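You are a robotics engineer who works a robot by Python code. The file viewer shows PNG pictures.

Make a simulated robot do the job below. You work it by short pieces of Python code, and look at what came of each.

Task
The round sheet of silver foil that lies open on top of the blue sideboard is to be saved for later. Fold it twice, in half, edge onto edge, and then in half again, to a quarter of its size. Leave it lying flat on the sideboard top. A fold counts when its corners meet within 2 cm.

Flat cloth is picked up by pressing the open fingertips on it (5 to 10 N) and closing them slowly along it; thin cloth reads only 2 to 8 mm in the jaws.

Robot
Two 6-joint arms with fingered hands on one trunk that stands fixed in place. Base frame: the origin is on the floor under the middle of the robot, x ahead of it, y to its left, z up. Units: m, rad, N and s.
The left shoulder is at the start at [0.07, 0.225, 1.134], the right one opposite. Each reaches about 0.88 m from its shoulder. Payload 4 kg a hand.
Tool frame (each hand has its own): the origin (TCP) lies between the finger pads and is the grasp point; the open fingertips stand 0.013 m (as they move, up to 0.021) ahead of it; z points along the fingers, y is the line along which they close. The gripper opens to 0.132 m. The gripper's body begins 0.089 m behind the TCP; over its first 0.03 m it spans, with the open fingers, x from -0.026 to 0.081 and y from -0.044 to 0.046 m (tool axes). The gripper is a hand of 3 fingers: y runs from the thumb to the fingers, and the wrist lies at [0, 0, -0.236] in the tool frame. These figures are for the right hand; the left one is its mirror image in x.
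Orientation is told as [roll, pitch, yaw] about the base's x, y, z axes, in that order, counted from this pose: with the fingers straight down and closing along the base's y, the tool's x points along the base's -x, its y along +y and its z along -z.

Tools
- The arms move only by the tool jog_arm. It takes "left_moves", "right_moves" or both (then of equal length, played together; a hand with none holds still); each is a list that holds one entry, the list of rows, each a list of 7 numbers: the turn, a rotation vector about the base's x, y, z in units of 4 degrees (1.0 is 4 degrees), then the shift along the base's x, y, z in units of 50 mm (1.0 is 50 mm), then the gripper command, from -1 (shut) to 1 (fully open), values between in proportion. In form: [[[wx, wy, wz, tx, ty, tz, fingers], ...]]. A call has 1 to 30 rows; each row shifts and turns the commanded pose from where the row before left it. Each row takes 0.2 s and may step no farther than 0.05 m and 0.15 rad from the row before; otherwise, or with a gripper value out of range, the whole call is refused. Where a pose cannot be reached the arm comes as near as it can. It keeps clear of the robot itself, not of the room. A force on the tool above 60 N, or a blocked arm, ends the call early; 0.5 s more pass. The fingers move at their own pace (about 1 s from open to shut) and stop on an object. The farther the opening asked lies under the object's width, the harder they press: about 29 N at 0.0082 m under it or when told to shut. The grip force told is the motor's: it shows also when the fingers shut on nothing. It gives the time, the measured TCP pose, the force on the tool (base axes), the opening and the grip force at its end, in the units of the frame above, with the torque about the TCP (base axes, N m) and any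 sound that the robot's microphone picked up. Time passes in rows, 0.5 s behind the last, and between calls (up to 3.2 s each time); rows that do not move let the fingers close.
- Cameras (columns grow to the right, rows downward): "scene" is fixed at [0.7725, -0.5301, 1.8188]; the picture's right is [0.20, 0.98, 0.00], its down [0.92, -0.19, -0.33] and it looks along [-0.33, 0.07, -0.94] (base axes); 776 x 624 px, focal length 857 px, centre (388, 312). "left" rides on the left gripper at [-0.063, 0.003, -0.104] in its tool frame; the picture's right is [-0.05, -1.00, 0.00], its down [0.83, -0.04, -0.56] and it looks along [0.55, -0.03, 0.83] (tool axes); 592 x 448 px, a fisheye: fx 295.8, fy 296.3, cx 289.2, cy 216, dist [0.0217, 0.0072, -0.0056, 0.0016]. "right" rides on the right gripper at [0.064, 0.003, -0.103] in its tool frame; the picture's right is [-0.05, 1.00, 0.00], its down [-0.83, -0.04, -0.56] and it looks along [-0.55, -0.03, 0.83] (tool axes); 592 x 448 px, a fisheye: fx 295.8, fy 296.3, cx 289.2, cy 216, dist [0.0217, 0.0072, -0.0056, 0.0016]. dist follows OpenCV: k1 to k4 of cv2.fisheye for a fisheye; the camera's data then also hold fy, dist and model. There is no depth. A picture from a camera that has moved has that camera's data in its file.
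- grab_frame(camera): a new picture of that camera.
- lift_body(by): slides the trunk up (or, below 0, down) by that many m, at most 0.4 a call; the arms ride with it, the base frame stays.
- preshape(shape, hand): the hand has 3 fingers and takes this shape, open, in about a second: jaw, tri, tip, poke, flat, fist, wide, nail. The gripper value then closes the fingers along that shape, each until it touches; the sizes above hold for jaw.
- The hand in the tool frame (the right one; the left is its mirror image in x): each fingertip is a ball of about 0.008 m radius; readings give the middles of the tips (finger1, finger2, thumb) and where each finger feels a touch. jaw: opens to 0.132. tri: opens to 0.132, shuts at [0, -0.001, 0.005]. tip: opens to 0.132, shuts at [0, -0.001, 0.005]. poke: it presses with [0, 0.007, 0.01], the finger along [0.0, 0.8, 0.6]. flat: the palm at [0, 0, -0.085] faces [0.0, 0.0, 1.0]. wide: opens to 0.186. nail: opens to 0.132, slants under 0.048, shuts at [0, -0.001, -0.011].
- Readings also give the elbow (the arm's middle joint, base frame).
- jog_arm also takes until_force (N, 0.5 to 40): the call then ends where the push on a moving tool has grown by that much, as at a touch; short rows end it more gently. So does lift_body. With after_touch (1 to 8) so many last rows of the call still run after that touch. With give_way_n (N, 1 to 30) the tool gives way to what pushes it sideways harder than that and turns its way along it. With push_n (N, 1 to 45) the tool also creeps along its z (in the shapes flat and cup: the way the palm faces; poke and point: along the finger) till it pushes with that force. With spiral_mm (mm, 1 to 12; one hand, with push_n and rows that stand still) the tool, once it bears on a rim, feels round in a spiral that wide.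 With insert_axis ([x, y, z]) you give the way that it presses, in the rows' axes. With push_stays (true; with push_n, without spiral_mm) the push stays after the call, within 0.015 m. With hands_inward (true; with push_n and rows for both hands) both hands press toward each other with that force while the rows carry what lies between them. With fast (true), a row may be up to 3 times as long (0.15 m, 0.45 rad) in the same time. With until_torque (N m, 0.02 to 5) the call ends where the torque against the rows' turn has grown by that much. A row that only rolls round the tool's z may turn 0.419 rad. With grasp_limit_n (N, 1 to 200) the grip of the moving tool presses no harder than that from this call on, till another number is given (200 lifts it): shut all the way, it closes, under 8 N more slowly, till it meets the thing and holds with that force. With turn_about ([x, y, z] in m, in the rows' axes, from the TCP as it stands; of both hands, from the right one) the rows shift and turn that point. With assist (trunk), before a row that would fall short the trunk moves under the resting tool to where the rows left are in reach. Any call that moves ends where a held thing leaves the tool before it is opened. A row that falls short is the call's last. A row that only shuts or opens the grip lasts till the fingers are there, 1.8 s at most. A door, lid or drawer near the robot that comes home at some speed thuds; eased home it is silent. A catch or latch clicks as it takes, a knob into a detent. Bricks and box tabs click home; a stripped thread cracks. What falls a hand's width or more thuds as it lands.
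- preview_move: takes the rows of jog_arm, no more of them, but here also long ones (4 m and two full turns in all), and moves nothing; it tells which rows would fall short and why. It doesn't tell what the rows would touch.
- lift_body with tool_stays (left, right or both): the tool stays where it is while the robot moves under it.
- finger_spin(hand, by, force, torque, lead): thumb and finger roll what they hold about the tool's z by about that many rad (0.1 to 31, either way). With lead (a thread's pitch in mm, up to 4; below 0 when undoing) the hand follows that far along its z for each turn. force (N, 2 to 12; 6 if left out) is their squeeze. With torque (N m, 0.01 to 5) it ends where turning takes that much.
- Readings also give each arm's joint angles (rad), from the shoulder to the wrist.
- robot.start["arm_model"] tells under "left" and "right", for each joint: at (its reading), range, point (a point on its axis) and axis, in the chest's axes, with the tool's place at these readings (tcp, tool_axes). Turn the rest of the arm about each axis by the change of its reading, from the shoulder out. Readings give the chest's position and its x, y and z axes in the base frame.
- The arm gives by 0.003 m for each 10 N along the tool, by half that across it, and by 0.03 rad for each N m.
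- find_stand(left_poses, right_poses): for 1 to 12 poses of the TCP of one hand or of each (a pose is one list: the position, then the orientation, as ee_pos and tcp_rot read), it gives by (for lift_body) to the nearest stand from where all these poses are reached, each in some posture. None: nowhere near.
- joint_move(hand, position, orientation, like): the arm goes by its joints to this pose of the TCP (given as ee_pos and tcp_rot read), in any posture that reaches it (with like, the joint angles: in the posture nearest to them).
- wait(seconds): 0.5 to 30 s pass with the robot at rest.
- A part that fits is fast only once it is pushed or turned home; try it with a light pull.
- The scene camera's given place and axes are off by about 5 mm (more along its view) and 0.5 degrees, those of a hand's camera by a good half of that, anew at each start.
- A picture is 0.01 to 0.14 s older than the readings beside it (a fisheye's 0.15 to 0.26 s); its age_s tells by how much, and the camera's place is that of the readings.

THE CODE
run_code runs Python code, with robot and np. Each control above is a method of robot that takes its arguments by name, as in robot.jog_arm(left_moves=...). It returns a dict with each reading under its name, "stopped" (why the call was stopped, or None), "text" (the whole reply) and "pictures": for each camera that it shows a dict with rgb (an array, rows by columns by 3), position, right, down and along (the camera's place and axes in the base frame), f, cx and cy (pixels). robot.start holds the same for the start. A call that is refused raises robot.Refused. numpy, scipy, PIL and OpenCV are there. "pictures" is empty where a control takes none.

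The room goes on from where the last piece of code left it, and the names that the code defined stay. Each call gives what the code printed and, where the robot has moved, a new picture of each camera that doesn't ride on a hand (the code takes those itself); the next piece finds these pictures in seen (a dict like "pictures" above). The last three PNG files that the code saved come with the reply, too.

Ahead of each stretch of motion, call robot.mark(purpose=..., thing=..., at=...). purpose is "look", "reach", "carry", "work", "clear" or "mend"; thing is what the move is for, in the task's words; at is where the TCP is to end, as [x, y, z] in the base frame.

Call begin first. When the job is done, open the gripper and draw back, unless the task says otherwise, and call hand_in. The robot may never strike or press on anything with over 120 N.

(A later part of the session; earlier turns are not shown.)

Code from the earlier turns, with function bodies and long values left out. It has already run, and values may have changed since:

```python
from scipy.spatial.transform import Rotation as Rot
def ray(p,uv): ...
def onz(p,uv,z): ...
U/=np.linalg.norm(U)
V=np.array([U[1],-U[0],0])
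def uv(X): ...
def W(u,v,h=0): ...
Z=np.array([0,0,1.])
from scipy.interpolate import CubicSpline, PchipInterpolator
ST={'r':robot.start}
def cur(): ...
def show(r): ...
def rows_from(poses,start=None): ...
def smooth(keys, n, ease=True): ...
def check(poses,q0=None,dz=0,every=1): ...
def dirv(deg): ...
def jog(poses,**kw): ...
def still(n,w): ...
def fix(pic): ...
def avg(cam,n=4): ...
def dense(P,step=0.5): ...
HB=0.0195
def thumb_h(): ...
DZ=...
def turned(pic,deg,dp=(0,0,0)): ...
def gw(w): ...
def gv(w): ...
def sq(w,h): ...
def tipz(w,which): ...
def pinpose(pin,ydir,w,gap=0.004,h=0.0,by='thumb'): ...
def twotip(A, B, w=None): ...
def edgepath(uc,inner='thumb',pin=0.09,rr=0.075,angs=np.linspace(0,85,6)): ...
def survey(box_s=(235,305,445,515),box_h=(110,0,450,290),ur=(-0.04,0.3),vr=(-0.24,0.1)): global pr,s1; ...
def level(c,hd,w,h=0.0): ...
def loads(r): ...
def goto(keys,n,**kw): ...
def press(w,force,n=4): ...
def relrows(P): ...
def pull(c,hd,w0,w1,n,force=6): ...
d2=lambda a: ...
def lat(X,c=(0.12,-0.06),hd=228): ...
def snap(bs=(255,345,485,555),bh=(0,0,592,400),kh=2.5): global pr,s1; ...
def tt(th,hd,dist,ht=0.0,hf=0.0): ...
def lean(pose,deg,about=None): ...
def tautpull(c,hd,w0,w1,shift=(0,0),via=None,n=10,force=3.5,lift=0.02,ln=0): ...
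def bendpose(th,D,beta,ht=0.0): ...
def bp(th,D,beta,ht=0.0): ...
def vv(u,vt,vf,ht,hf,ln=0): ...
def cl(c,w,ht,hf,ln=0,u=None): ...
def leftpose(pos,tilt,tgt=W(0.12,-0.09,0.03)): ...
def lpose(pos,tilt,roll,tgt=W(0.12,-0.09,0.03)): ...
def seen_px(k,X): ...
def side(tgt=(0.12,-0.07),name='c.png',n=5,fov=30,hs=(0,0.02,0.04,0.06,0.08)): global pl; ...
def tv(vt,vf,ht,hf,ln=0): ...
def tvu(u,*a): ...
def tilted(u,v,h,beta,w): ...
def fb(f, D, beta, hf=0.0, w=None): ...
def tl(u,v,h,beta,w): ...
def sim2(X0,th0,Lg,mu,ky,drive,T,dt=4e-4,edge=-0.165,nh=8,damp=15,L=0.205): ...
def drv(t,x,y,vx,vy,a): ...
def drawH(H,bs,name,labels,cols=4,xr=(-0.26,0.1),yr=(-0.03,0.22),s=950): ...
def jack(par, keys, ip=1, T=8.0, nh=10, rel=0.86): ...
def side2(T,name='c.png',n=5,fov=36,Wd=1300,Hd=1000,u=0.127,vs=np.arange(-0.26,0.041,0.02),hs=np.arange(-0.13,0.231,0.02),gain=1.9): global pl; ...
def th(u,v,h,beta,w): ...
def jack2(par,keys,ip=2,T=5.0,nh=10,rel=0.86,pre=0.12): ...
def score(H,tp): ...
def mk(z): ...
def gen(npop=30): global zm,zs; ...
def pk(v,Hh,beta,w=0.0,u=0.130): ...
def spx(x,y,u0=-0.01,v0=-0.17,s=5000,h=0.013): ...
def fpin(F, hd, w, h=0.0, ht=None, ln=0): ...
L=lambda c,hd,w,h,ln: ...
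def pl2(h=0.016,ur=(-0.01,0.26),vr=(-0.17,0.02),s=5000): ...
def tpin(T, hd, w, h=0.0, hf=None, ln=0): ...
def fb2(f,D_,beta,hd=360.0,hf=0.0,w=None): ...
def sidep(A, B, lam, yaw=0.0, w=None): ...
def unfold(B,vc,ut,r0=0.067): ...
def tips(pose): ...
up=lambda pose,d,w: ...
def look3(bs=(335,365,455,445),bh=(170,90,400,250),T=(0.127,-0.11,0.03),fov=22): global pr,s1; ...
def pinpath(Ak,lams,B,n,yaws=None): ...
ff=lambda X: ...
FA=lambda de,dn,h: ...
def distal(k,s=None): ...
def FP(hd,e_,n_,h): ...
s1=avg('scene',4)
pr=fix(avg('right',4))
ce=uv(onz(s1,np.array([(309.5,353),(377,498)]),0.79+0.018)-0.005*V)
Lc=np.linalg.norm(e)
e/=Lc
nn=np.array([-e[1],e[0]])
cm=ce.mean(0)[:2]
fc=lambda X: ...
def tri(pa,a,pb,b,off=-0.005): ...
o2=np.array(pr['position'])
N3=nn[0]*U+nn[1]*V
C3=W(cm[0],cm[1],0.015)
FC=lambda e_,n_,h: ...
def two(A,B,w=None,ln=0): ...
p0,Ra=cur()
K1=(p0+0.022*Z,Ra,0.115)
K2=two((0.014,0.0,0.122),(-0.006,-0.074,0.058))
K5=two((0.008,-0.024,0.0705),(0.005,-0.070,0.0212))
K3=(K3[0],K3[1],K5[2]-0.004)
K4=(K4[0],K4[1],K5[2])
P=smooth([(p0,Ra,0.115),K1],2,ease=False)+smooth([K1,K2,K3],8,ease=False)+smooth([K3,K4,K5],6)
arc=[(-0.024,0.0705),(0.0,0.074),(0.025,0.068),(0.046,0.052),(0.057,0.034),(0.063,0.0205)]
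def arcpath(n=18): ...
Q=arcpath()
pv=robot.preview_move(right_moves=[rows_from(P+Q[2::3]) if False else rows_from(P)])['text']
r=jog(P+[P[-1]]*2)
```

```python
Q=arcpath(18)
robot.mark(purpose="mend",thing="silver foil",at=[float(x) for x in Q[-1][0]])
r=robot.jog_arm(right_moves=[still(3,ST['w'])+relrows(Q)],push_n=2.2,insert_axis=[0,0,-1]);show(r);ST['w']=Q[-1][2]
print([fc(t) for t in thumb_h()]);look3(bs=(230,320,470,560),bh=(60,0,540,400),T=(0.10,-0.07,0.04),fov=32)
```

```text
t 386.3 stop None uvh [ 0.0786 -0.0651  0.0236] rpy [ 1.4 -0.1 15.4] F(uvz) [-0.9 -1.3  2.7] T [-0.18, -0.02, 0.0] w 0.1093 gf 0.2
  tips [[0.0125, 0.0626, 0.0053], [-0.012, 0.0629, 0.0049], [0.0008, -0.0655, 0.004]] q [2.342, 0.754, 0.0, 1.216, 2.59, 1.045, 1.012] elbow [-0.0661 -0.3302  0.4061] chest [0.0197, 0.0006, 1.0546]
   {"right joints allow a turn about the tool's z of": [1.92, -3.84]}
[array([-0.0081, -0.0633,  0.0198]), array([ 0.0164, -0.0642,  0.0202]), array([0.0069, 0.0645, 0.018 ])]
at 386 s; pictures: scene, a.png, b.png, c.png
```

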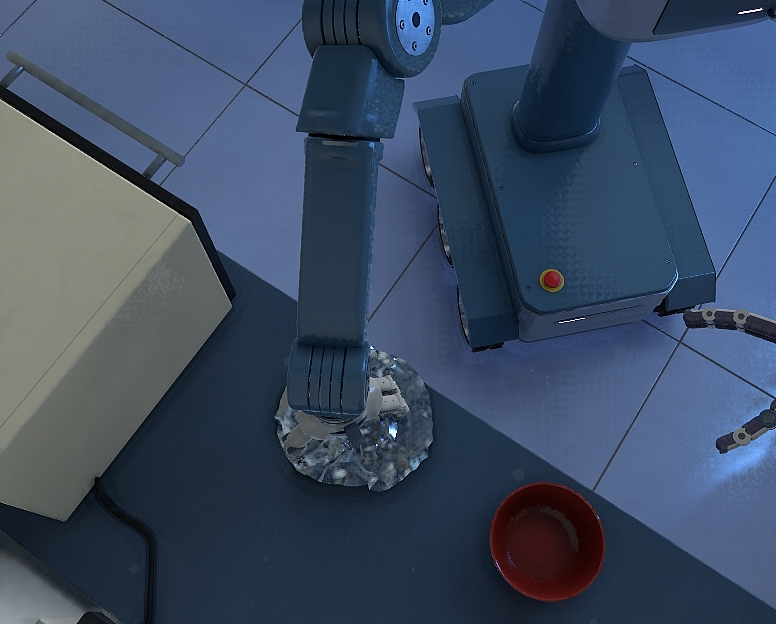

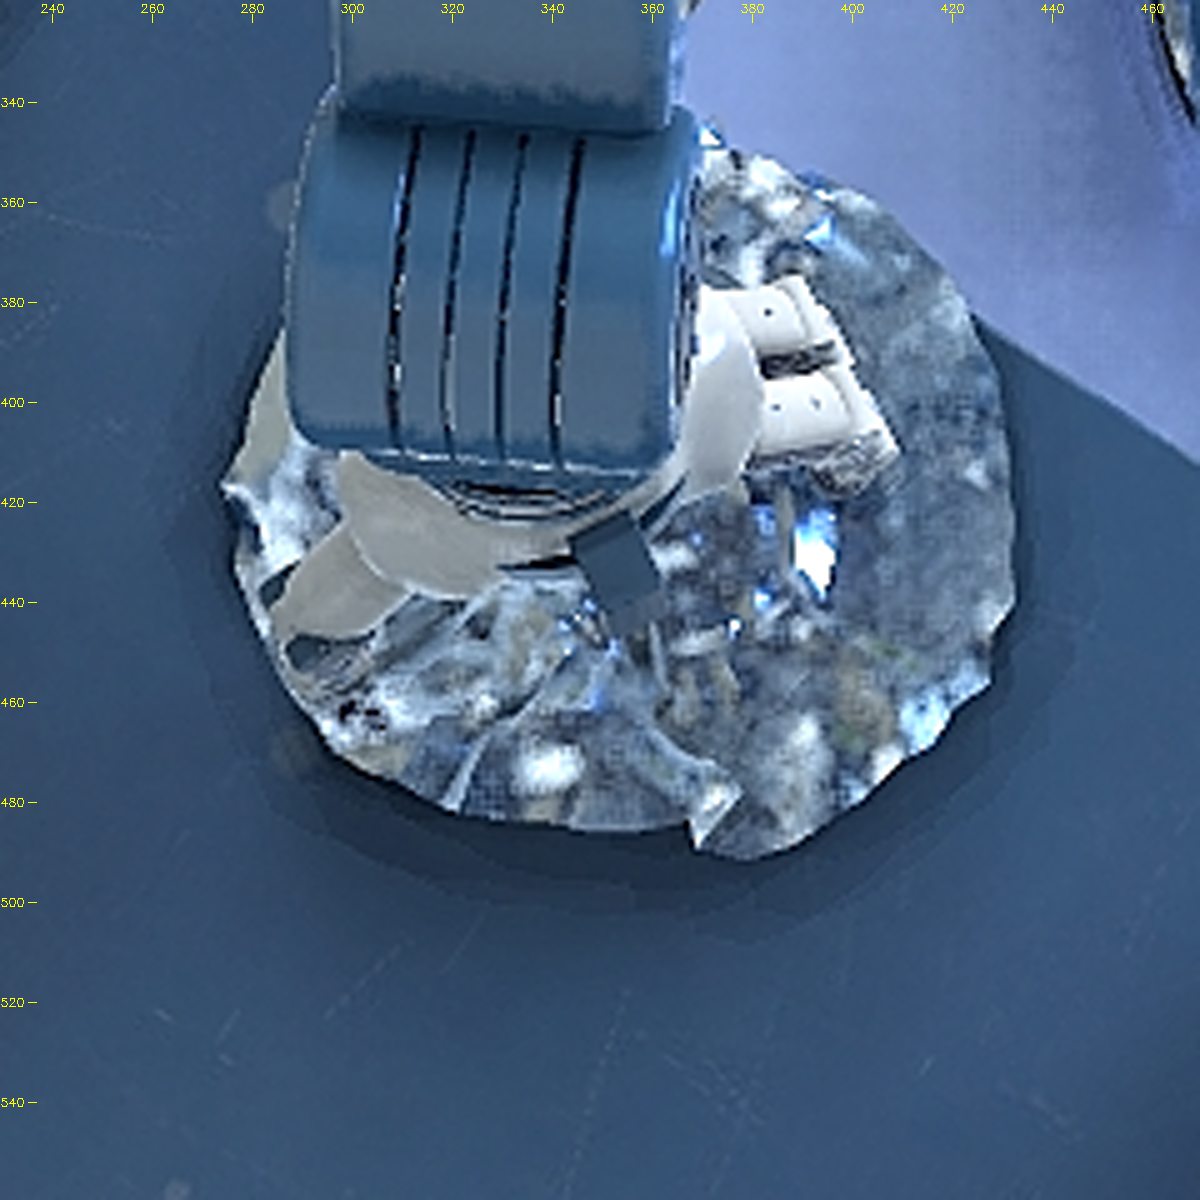

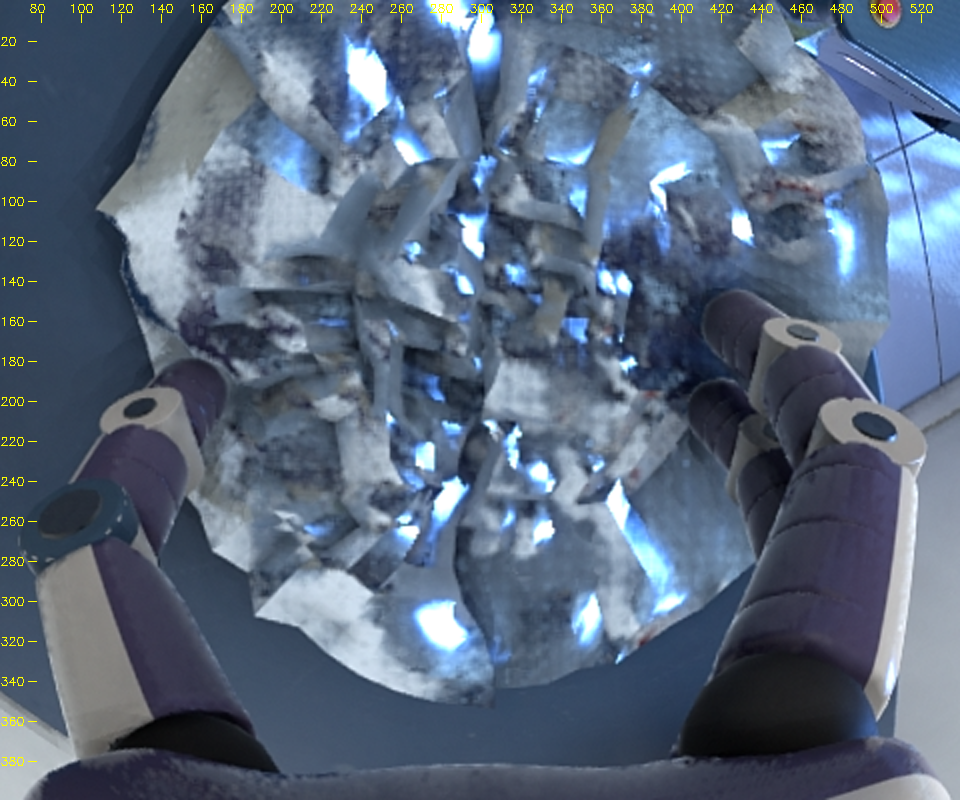

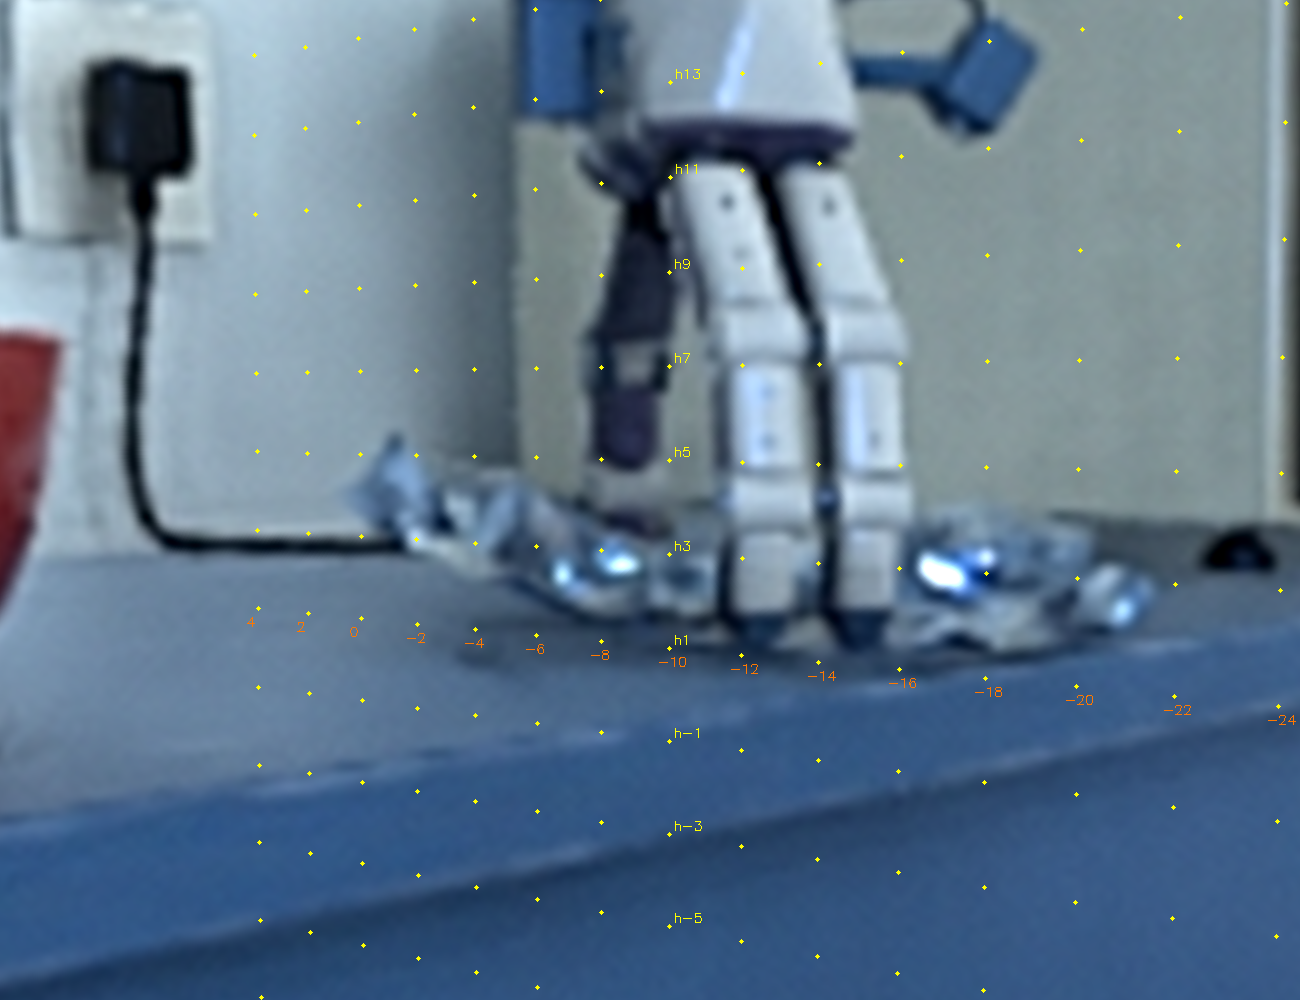

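```python
print(np.round(loads(r),2))
p0,Ra=cur();c0=uv(p0)[0][:2];y_=Ra[:,1];hd0=np.degrees(np.arctan2(y_@U,y_@V))%360;print(hd0,c0)
w0=ST['w']
# start pose as measured: thumb about 1.5 mm low; end level
S=(p0,Ra,w0);S1=L(c0,hd0,w0,0,0);S1=(p0+0*Z,S1[1],w0);print(np.degrees(Rot.from_matrix(S1[1]@Ra.T).as_rotvec()))
mid=Rot.from_matrix(S1[1]@Ra.T).as_rotvec()*0.7;Rb=Rot.from_rotvec(mid).as_matrix()@Ra
A=[S,(p0,Rb,w0),(p0,Rb,w0),(p0,Rb,w0),(p0,Rb,w0+0.0035),(p0,Rb,w0+0.007),(p0,Rb,w0+0.007)]
tgt=np.array([0.127,-0.068]);n_=12;w2=w0+0.007
def turnZ(deg): return Rot.from_rotvec(-Z*np.radians(deg)).as_matrix()
print(np.degrees(np.arctan2((turnZ(10)@V)@U,(turnZ(10)@V)@V)))
B=[]
for i in range(1,n_+1):
    t=i/n_;t=0.5*t+0.25*(1-np.cos(np.pi*t));c=c0+(tgt-c0)*t
    B.append((W(c[0],c[1],uv(p0)[0][2]),turnZ((180-hd0)*t)@Rb,w2))
rows=relrows(A+B);print(robot.preview_move(right_moves=[rows])['text']);check(B,dz=DZ,every=4)
```

```text
[ 2.7  -0.06  2.76  0.18]
150.73602972430268 [ 0.0786 -0.0651]
[-0.75217293 -0.087738    0.00200213]
-9.999999999999996
every row is in reach
right fingertips at the last pose, as now bent (base frame): [[0.587, -0.434, 0.808], [0.61, -0.44, 0.809], [0.568, -0.561, 0.808]]
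0 [ 0.081  -0.0652  0.0236] [2.34 0.75 1.23 2.58 1.03 1.05] err 0.0 0.0 elb [-0.05 -0.32  0.4 ] wr [ 0.08 -0.06  0.26] oven 0.166
4 [ 0.0977 -0.0662  0.0236] [2.32 0.7  1.22 2.63 1.02 1.23] err 0.0 0.0 elb [-0.03 -0.32  0.4 ] wr [ 0.1  -0.06  0.26] oven 0.18
8 [ 0.1174 -0.0674  0.0236] [2.29 0.65 1.2  2.68 1.02 1.44] err 0.0 0.0 elb [-0.02 -0.32  0.4 ] wr [ 0.11 -0.07  0.26] oven 0.197
11 [ 0.127  -0.068   0.0236] [2.27 0.63 1.19 2.71 1.02 1.54] err 0.0 0.0 elb [-0.01 -0.32  0.4 ] wr [ 0.12 -0.07  0.26] oven 0.206
at 386 s; pictures: scene
```

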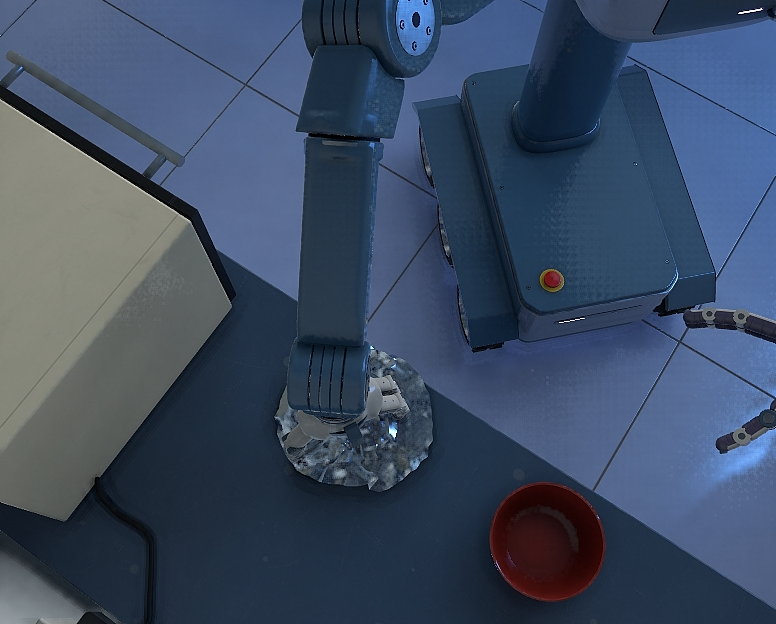

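```python
def turnZ(deg): return Rot.from_rotvec(Z*np.radians(deg)).as_matrix()
print(np.degrees(np.arctan2((turnZ(10)@V)@U,(turnZ(10)@V)@V)))
B=[]
for i in range(1,n_+1):
    t=i/n_;t=0.5*t+0.25*(1-np.cos(np.pi*t));c=c0+(tgt-c0)*t
    B.append((W(c[0],c[1],uv(p0)[0][2]),turnZ((180-hd0)*t)@Rb,w2))
rows=relrows(A+B);pv=robot.preview_move(right_moves=[rows])['text'];print(pv);check(B,dz=DZ,every=6)
if pv.startswith('every'):
    robot.mark(purpose="mend",thing="silver foil",at=[float(x) for x in B[-1][0]])
    r=robot.jog_arm(right_moves=[rows],push_n=3.5);show(r);ST['w']=w2;print(thumb_h(),np.round(loads(r),2))
    s1=avg('scene',2);pr=fix(avg('right',2));pl2(0.016,(0.0,0.26),(-0.19,0.05),4500);side2((0.127,-0.07,0.03),fov=32)
```

```text
10.0
every row is in reach
right fingertips at the last pose, as now bent (base frame): [[0.531, -0.462, 0.808], [0.548, -0.445, 0.809], [0.629, -0.544, 0.808]]
0 [ 0.081  -0.0652  0.0236] [2.34 0.75 1.23 2.58 1.03 1.  ] err 0.0 0.0 elb [-0.05 -0.32  0.4 ] wr [ 0.08 -0.06  0.26] oven 0.166
6 [ 0.1079 -0.0669  0.0236] [2.3  0.67 1.2  2.66 1.03 0.72] err 0.0 0.0 elb [-0.02 -0.32  0.4 ] wr [ 0.11 -0.06  0.26] oven 0.191
11 [ 0.127  -0.068   0.0236] [2.26 0.62 1.17 2.71 1.03 0.52] err 0.0 0.0 elb [-0.   -0.32  0.4 ] wr [ 0.13 -0.06  0.26] oven 0.208
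t 390.5 stop None uvh [ 0.1263 -0.0669  0.0237] rpy [ 0.4  0.1 44.3] F(uvz) [-0.8 -0.8  4.5] T [-0.2, -0.17, -0.06] w 0.1163 gf 0.0
  tips [[0.0123, 0.0669, 0.0047], [-0.0117, 0.0663, 0.0048], [0.0001, -0.0672, 0.0037]] q [2.264, 0.621, 0.0, 1.173, 2.704, 1.026, 0.527] elbow [-0.0214 -0.3336  0.4101] chest [0.0198, 0.0005, 1.0546]
   {"right joints allow a turn about the tool's z of": [2.443, -3.491]}
[array([ 0.1143, -0.1339,  0.0195]), array([ 0.1383, -0.1332,  0.0193]), array([0.1258, 0.0003, 0.0195])] [4.5  0.3  4.2  0.26]
at 391 s; pictures: scene, a.png, b.png, c.png
```

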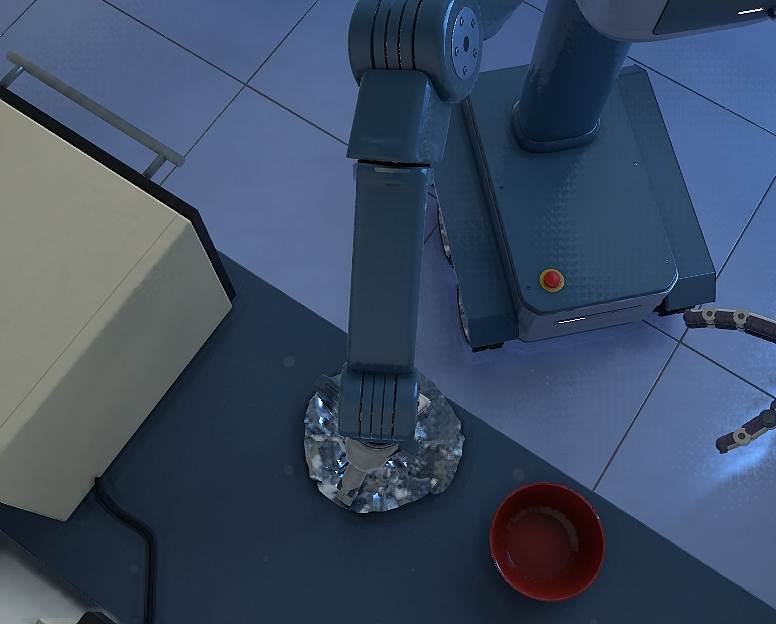

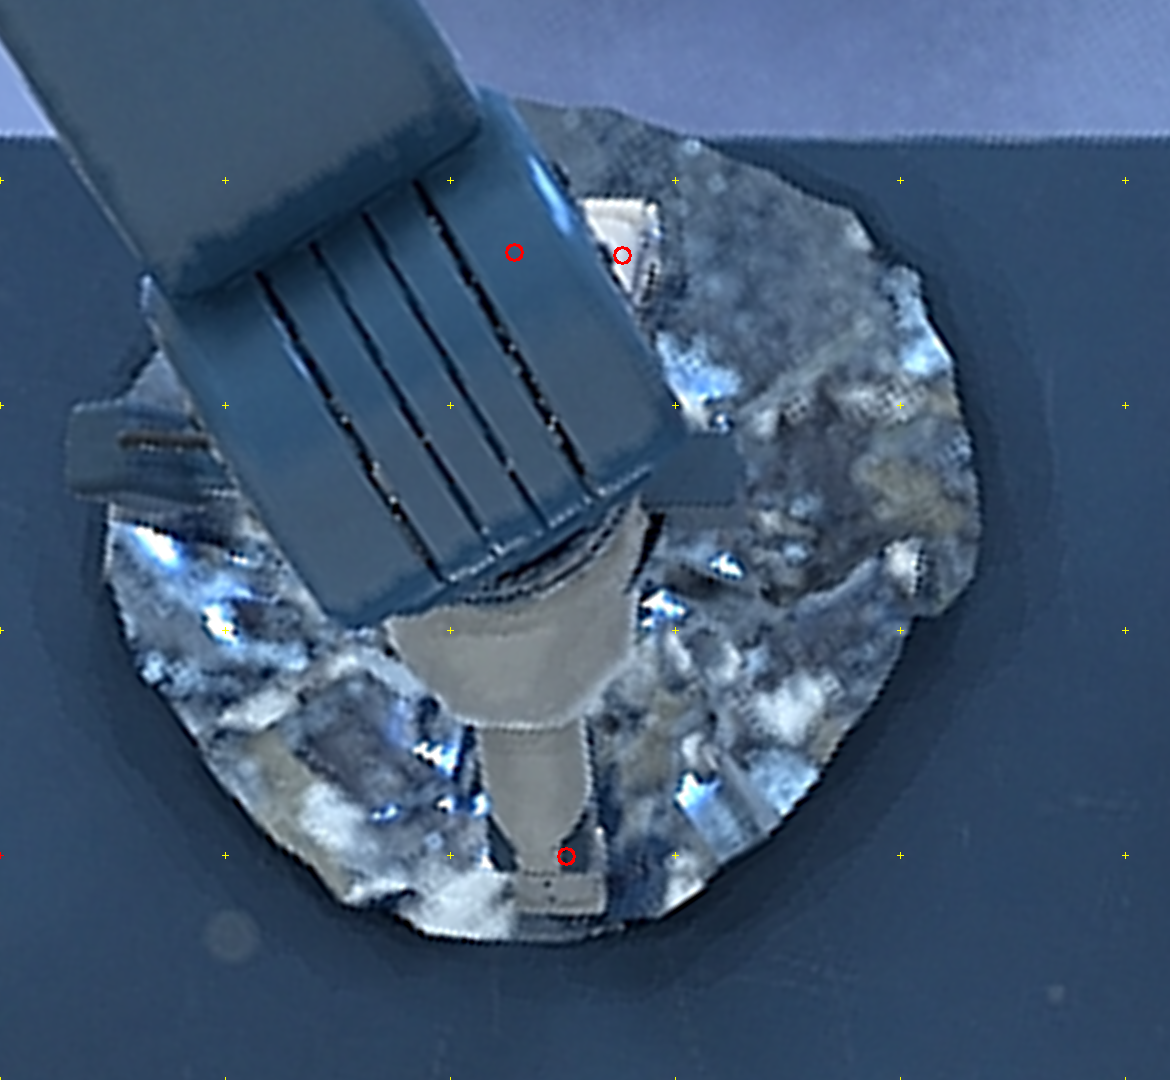

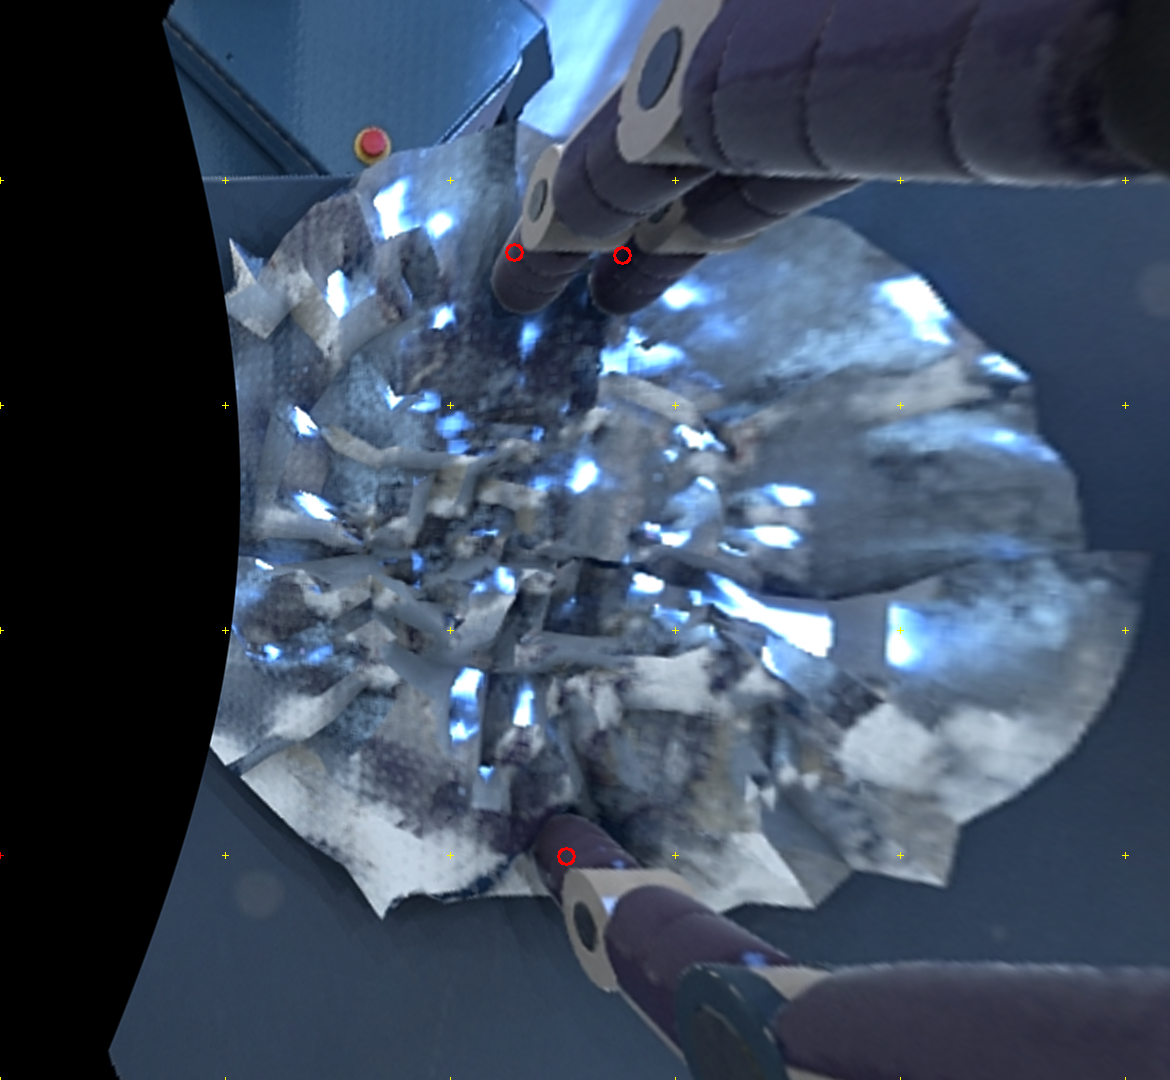

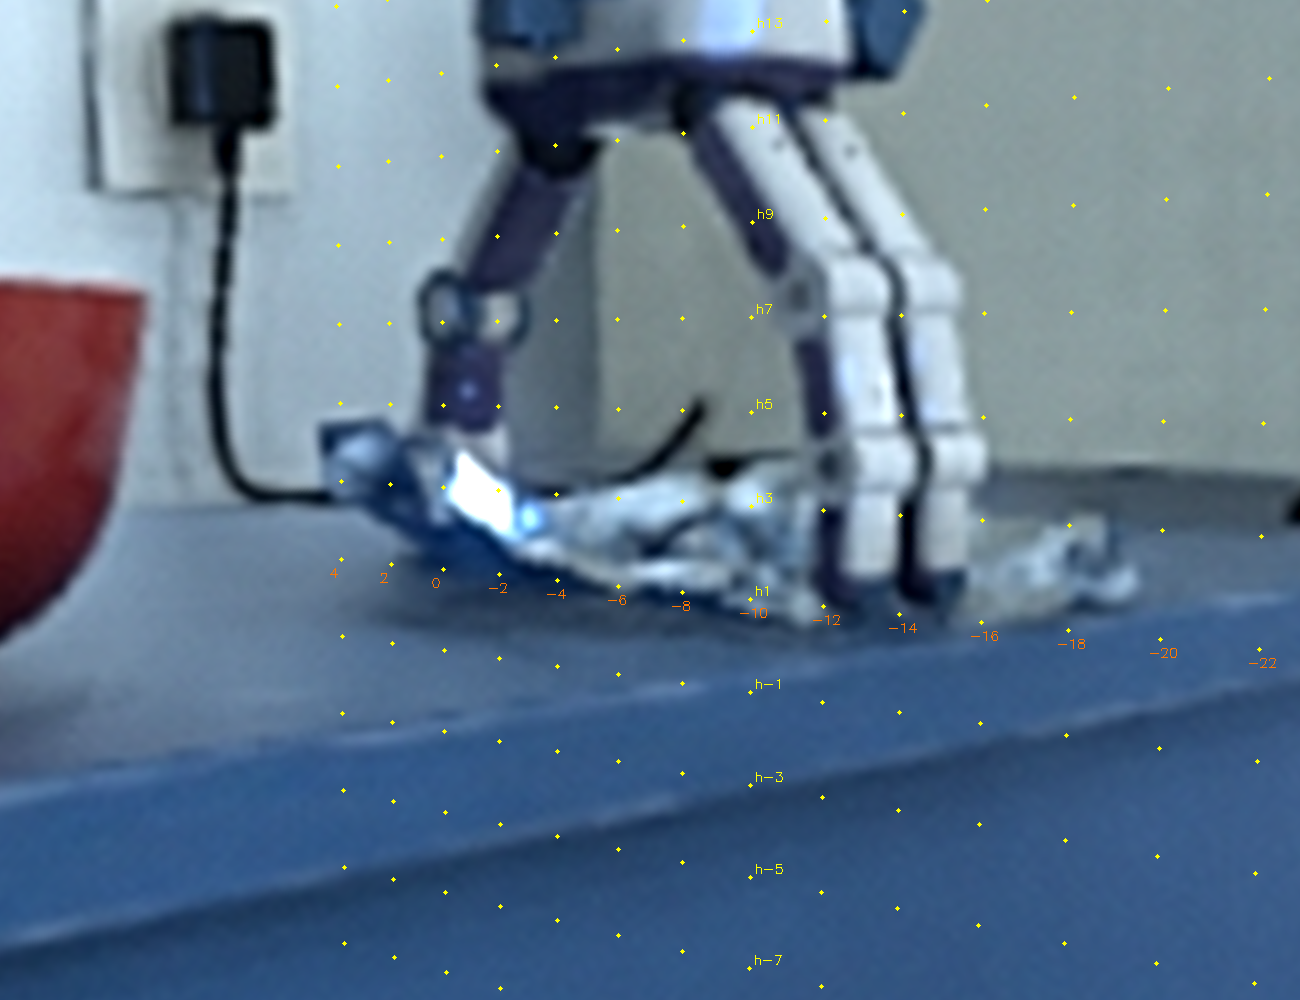

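```python
def Lt(c,hd,w,h,ln=0,bias=0.0):
    y=dirv(hd);o=w/2+0.009
    p,Rm,_=twotip(W(c[0],c[1],HB+h+bias/2)-y*o,W(c[0],c[1],HB+h-bias/2)+y*o);return lean((p,Rm,w),ln)
def taut2(c,hd,w0,w1,via=None,n=9,force=3.5,lift=0.02,ln=0,bias=0.0005,hh=0.036,shift=(0,0),purpose="mend"):
    c=np.array(c,float);G=lambda cc,w_,h_=0: Lt(cc,hd,w_,h_,ln,bias)
    p0,Ra=cur();keys=(via or [])+[G(c,w0-0.008,hh)]
    A=smooth([(p0,Ra,ST['w'])]+keys,n,ease=False)+[G(c,w0-0.008,hh*0.66),G(c,w0-0.004,hh*0.36),G(c,w0,0.005),G(c,w0,0.0008)]
    m=max(2,int(round((w1-w0)/0.004)));P=[G(c+np.array(shift)*i/m,w0+(w1-w0)*i/m) for i in range(m+1)]
    pv=robot.preview_move(right_moves=[rows_from(A+P[1:])])['text']
    if not pv.startswith('every'): raise RuntimeError(pv)
    robot.mark(purpose=purpose,thing="silver foil",at=[float(x) for x in P[-1][0]])
    r=jog(A);ST['w']=w0;print(thumb_h(),np.round(loads(r),2))
    if abs(r['right_width']-w0)>0.008 or r['right_wrist_force'][2]>6: print('odd, stop');return r
    r=robot.jog_arm(right_moves=[still(3,w0)+relrows(P)],push_n=force);show(r);ST['w']=w1;print(thumb_h(),np.round(loads(r),2));return r
def look4(ur=(0.0,0.26),vr=(-0.19,0.05),T=(0.127,-0.07,0.03),fov=32,h=0.016):
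    global s1,pr
    s1=avg('scene',2);pr=fix(avg('right',2));pl2(h,ur,vr,4500);side2(T,fov=fov)
p0,Ra=cur()
r=taut2((0.177,-0.068),180,0.056,0.076,via=[(p0+0.018*Z,Ra,ST['w']),(p0+0.036*Z+0.008*U,Ra,0.10)],n=8,ln=3)
look4()
```

```text
Traceback (most recent call last):
  File "code193", line 19, in <module>
    r=taut2((0.177,-0.068),180,0.056,0.076,via=[(p0+0.018*Z,Ra,ST['w']),(p0+0.036*Z+0.008*U,Ra,0.10)],n=8,ln=3)
  File "code193", line 10, in taut2
    if not pv.startswith('every'): raise RuntimeError(pv)
                                   ^^^^^^^^^^^^^^^^^^^^^^
RuntimeError: right hand would fall short: row 9 (row 9: joint 4 at its end (1 is at the shoulder); short by 0.013 m and 0.0 rad; another posture of the arm reaches the last pose; with assist the robot looks for a place from which the rows are in reach)
right fingertips at the last pose, as now bent (base frame): [[0.563, -0.422, 0.809], [0.581, -0.406, 0.807], [0.666, -0.509, 0.807]]
at 391 s; pictures: scene
```

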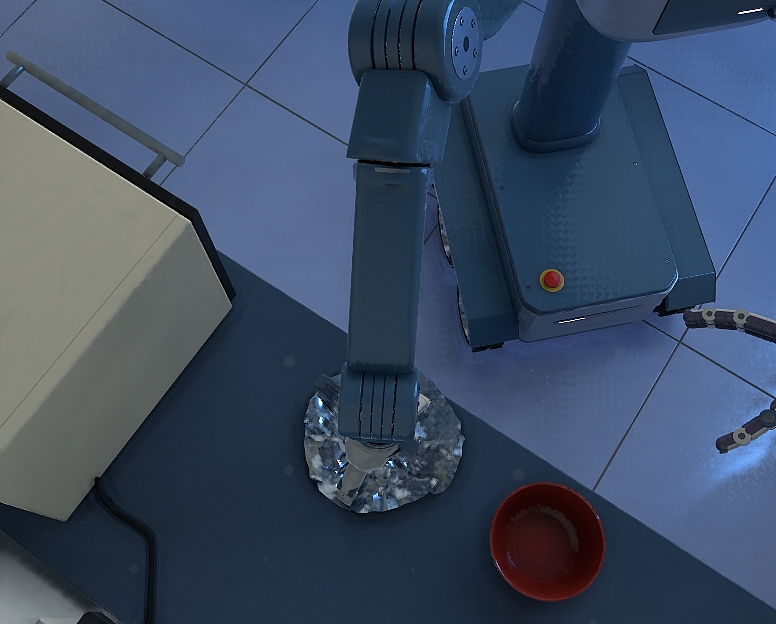

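```python
p0,Ra=cur()
for ln in (-8,-4,0,3,6,10,14):
    G=lambda cc,w_,h_=0: Lt(cc,180,w_,h_,ln,0.0005);c=np.array((0.177,-0.068));w0=0.056;hh=0.036
    A=smooth([(p0,Ra,ST['w']),(p0+0.018*Z,Ra,ST['w']),(p0+0.036*Z+0.008*U,Ra,0.10),G(c,w0-0.008,hh)],8,ease=False)+[G(c,w0-0.008,hh*0.66),G(c,w0-0.004,hh*0.36),G(c,w0,0.005),G(c,w0,0.0008),G(c,0.076)]
    print(ln,robot.preview_move(right_moves=[rows_from(A)])['text'][:130]);check([A[3],A[7],A[-1]],dz=DZ)
```

```text
-8 right hand would fall short: row 7, 8 (row 7: joint 4 at its end (1 is at the shoulder); short by 0.012 m and 0.035 rad; another p
0 [ 0.1356 -0.0669  0.0597] [2.32 0.6  1.15 2.72 1.1  0.53] err 0.0 0.0 elb [-0.   -0.33  0.42] wr [ 0.13 -0.07  0.3 ] oven 0.222
1 [ 0.1764 -0.0679  0.0598] [2.31 0.58 1.16 2.86 1.02 0.47] err 0.0014 0.011 elb [ 0.   -0.33  0.42] wr [ 0.14 -0.07  0.29] oven 0.229
2 [ 0.1764 -0.068   0.0238] [2.26 0.58 1.19 2.86 0.93 0.47] err 0.0027 0.021 elb [ 0.01 -0.32  0.41] wr [ 0.14 -0.07  0.26] oven 0.223
-4 right hand would fall short: row 7, 8 (row 7: joint 4 at its end (1 is at the shoulder); short by 0.007 m and 0.017 rad; another p
0 [ 0.1356 -0.0669  0.0597] [2.32 0.6  1.15 2.72 1.1  0.53] err 0.0 0.0 elb [-0.   -0.33  0.42] wr [ 0.14 -0.07  0.3 ] oven 0.222
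1 [ 0.1767 -0.0679  0.0598] [2.26 0.53 1.09 2.85 1.08 0.49] err 0.0 0.0 elb [ 0.02 -0.33  0.41] wr [ 0.16 -0.06  0.3 ] oven 0.243
2 [ 0.1767 -0.068   0.0238] [2.21 0.54 1.12 2.86 1.   0.49] err 0.0005 0.005 elb [ 0.02 -0.32  0.4 ] wr [ 0.16 -0.07  0.26] oven 0.237
0 right hand would fall short: row 8 (row 8: joint 4 at its end (1 is at the shoulder); short by 0.013 m and 0.0 rad; another postur
0 [ 0.1357 -0.0669  0.0597] [2.31 0.59 1.15 2.71 1.1  0.54] err 0.0 0.0 elb [-0.   -0.33  0.42] wr [ 0.14 -0.07  0.3 ] oven 0.223
1 [ 0.177  -0.0679  0.0598] [2.23 0.49 1.05 2.83 1.13 0.53] err 0.0 0.0 elb [ 0.03 -0.33  0.41] wr [ 0.18 -0.06  0.3 ] oven 0.256
2 [ 0.177  -0.068   0.0238] [2.17 0.5  1.07 2.84 1.06 0.52] err 0.0 0.0 elb [ 0.04 -0.32  0.39] wr [ 0.18 -0.07  0.26] oven 0.25
3 right hand would fall short: row 9 (row 9: joint 4 at its end (1 is at the shoulder); short by 0.013 m and 0.0 rad; another postur
0 [ 0.1358 -0.0669  0.0597] [2.31 0.59 1.15 2.71 1.1  0.54] err 0.0 0.0 elb [-0.   -0.33  0.42] wr [ 0.14 -0.07  0.3 ] oven 0.224
1 [ 0.1772 -0.0679  0.0598] [2.2  0.46 1.02 2.81 1.17 0.55] err 0.0 0.0 elb [ 0.05 -0.33  0.4 ] wr [ 0.19 -0.06  0.3 ] oven 0.265
2 [ 0.1772 -0.068   0.0238] [2.15 0.47 1.03 2.82 1.1  0.55] err 0.0 0.0 elb [ 0.05 -0.32  0.39] wr [ 0.19 -0.07  0.26] oven 0.26
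6 every row is in reach
right fingertips at the last pose, as now bent (base frame): [[0.563, -0.423, 0.809], [0.581, -0.406, 0.807]
0 [ 0.1359 -0.0669  0.0597] [2.31 0.59 1.15 2.71 1.11 0.54] err 0.0 0.0 elb [-0.   -0.33  0.42] wr [ 0.14 -0.07  0.3 ] oven 0.225
1 [ 0.1774 -0.0679  0.0598] [2.18 0.44 0.98 2.79 1.21 0.56] err 0.0 0.0 elb [ 0.06 -0.33  0.4 ] wr [ 0.2  -0.06  0.29] oven 0.275
2 [ 0.1774 -0.068   0.0238] [2.12 0.44 0.99 2.8  1.14 0.57] err 0.0 0.0 elb [ 0.06 -0.32  0.38] wr [ 0.2  -0.07  0.26] oven 0.269
10 every row is in reach
right fingertips at the last pose, as now bent (base frame): [[0.563, -0.423, 0.81], [0.581, -0.407, 0.806],
0 [ 0.1359 -0.0669  0.0597] [2.31 0.59 1.14 2.71 1.11 0.54] err 0.0 0.0 elb [ 0.   -0.33  0.42] wr [ 0.14 -0.07  0.3 ] oven 0.226
1 [ 0.1777 -0.0679  0.0597] [2.14 0.4  0.92 2.77 1.27 0.58] err 0.0 0.0 elb [ 0.07 -0.33  0.39] wr [ 0.22 -0.06  0.29] oven 0.286
2 [ 0.1777 -0.068   0.0237] [2.08 0.4  0.94 2.78 1.2  0.59] err 0.0 0.0 elb [ 0.08 -0.32  0.38] wr [ 0.22 -0.07  0.26] oven 0.281
14 every row is in reach
right fingertips at the last pose, as now bent (base frame): [[0.563, -0.422, 0.811], [0.581, -0.407, 0.805]
0 [ 0.1374 -0.0669  0.0597] [2.3  0.57 1.13 2.71 1.12 0.55] err 0.0 0.0 elb [ 0.01 -0.33  0.42] wr [ 0.14 -0.06  0.3 ] oven 0.23
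1 [ 0.178  -0.0679  0.0597] [2.09 0.37 0.86 2.75 1.33 0.6 ] err 0.0 0.0 elb [ 0.08 -0.33  0.38] wr [ 0.24 -0.06  0.29] oven 0.297
2 [ 0.178  -0.068   0.0237] [2.03 0.37 0.88 2.75 1.26 0.61] err 0.0 0.0 elb [ 0.09 -0.33  0.36] wr [ 0.24 -0.07  0.25] oven 0.293
at 391 s; pictures: scene
```

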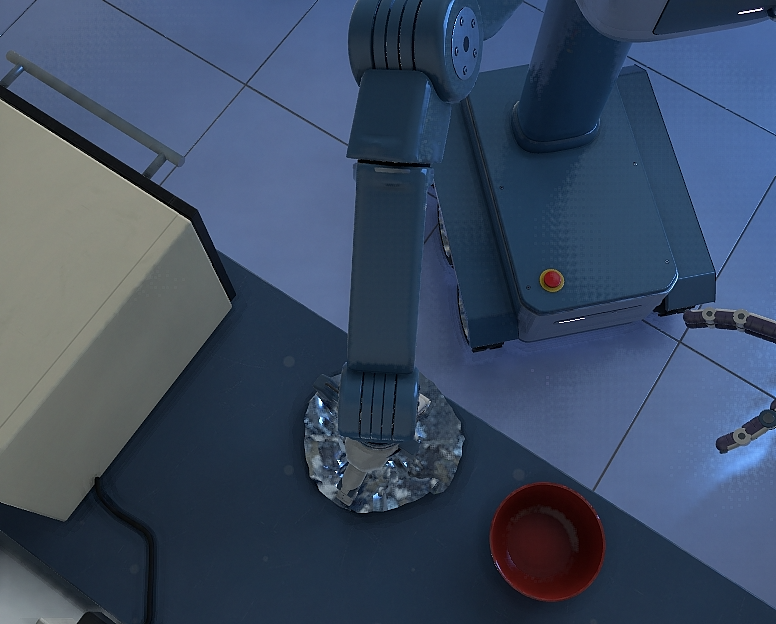

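```python
p0,Ra=cur()
r=taut2((0.177,-0.068),180,0.056,0.076,via=[(p0+0.018*Z,Ra,ST['w']),(p0+0.036*Z+0.008*U,Ra,0.10)],n=8,ln=7,bias=-0.0005)
look4()
```

```text
t 393.4 stop None uvh [ 0.1757 -0.0704  0.0248] rpy [ 1.5  7.1 45.2] F(uvz) [-1.1 -0.1  4.9] T [-0.08, -0.12, -0.09] w 0.0558 gf 0.0
  tips [[0.0118, 0.0357, 0.0049], [-0.012, 0.0346, 0.0048], [0.0001, -0.0369, 0.0044]] q [2.103, 0.433, 0.0, 0.965, 2.805, 1.176, 0.555] elbow [ 0.0507 -0.337   0.3867] chest [0.0194, 0.0006, 1.0547]
   {'right_touch': [None, [-0.0163, 0.0357, 0.0143], [-0.005, -0.0407, 0.0133]], "right joints allow a turn about the tool's z of": [0.0, 0.0]}
[array([ 0.1631, -0.1061,  0.0223]), array([ 0.1868, -0.1052,  0.0194]), array([ 0.1753, -0.0336,  0.0195])] [4.9  0.7  4.2  0.13]
t 395.7 stop None uvh [ 0.1758 -0.0707  0.0245] rpy [ 1.4  6.9 45. ] F(uvz) [-0.4 -0.7  5.8] T [-0.06, -0.09, 0.01] w 0.0791 gf 9.3
  tips [[0.012, 0.0446, 0.0048], [-0.0127, 0.049, 0.0052], [0.0001, -0.0502, 0.0039]] q [2.108, 0.435, 0.0, 0.974, 2.803, 1.168, 0.559] elbow [ 0.0465 -0.338   0.3868] chest [0.0206, -0.0005, 1.0531]
   {'right_touch': [None, [-0.0161, 0.0507, 0.014], [-0.0045, -0.0557, 0.0123]], "right joints allow a turn about the tool's z of": [2.443, -3.491]}
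[array([ 0.1632, -0.1153,  0.0222]), array([ 0.1876, -0.1199,  0.019 ]), array([ 0.1754, -0.0206,  0.0194])] [5.8  1.8  4.   0.11]
at 397 s; pictures: scene, a.png, b.png, c.png
```

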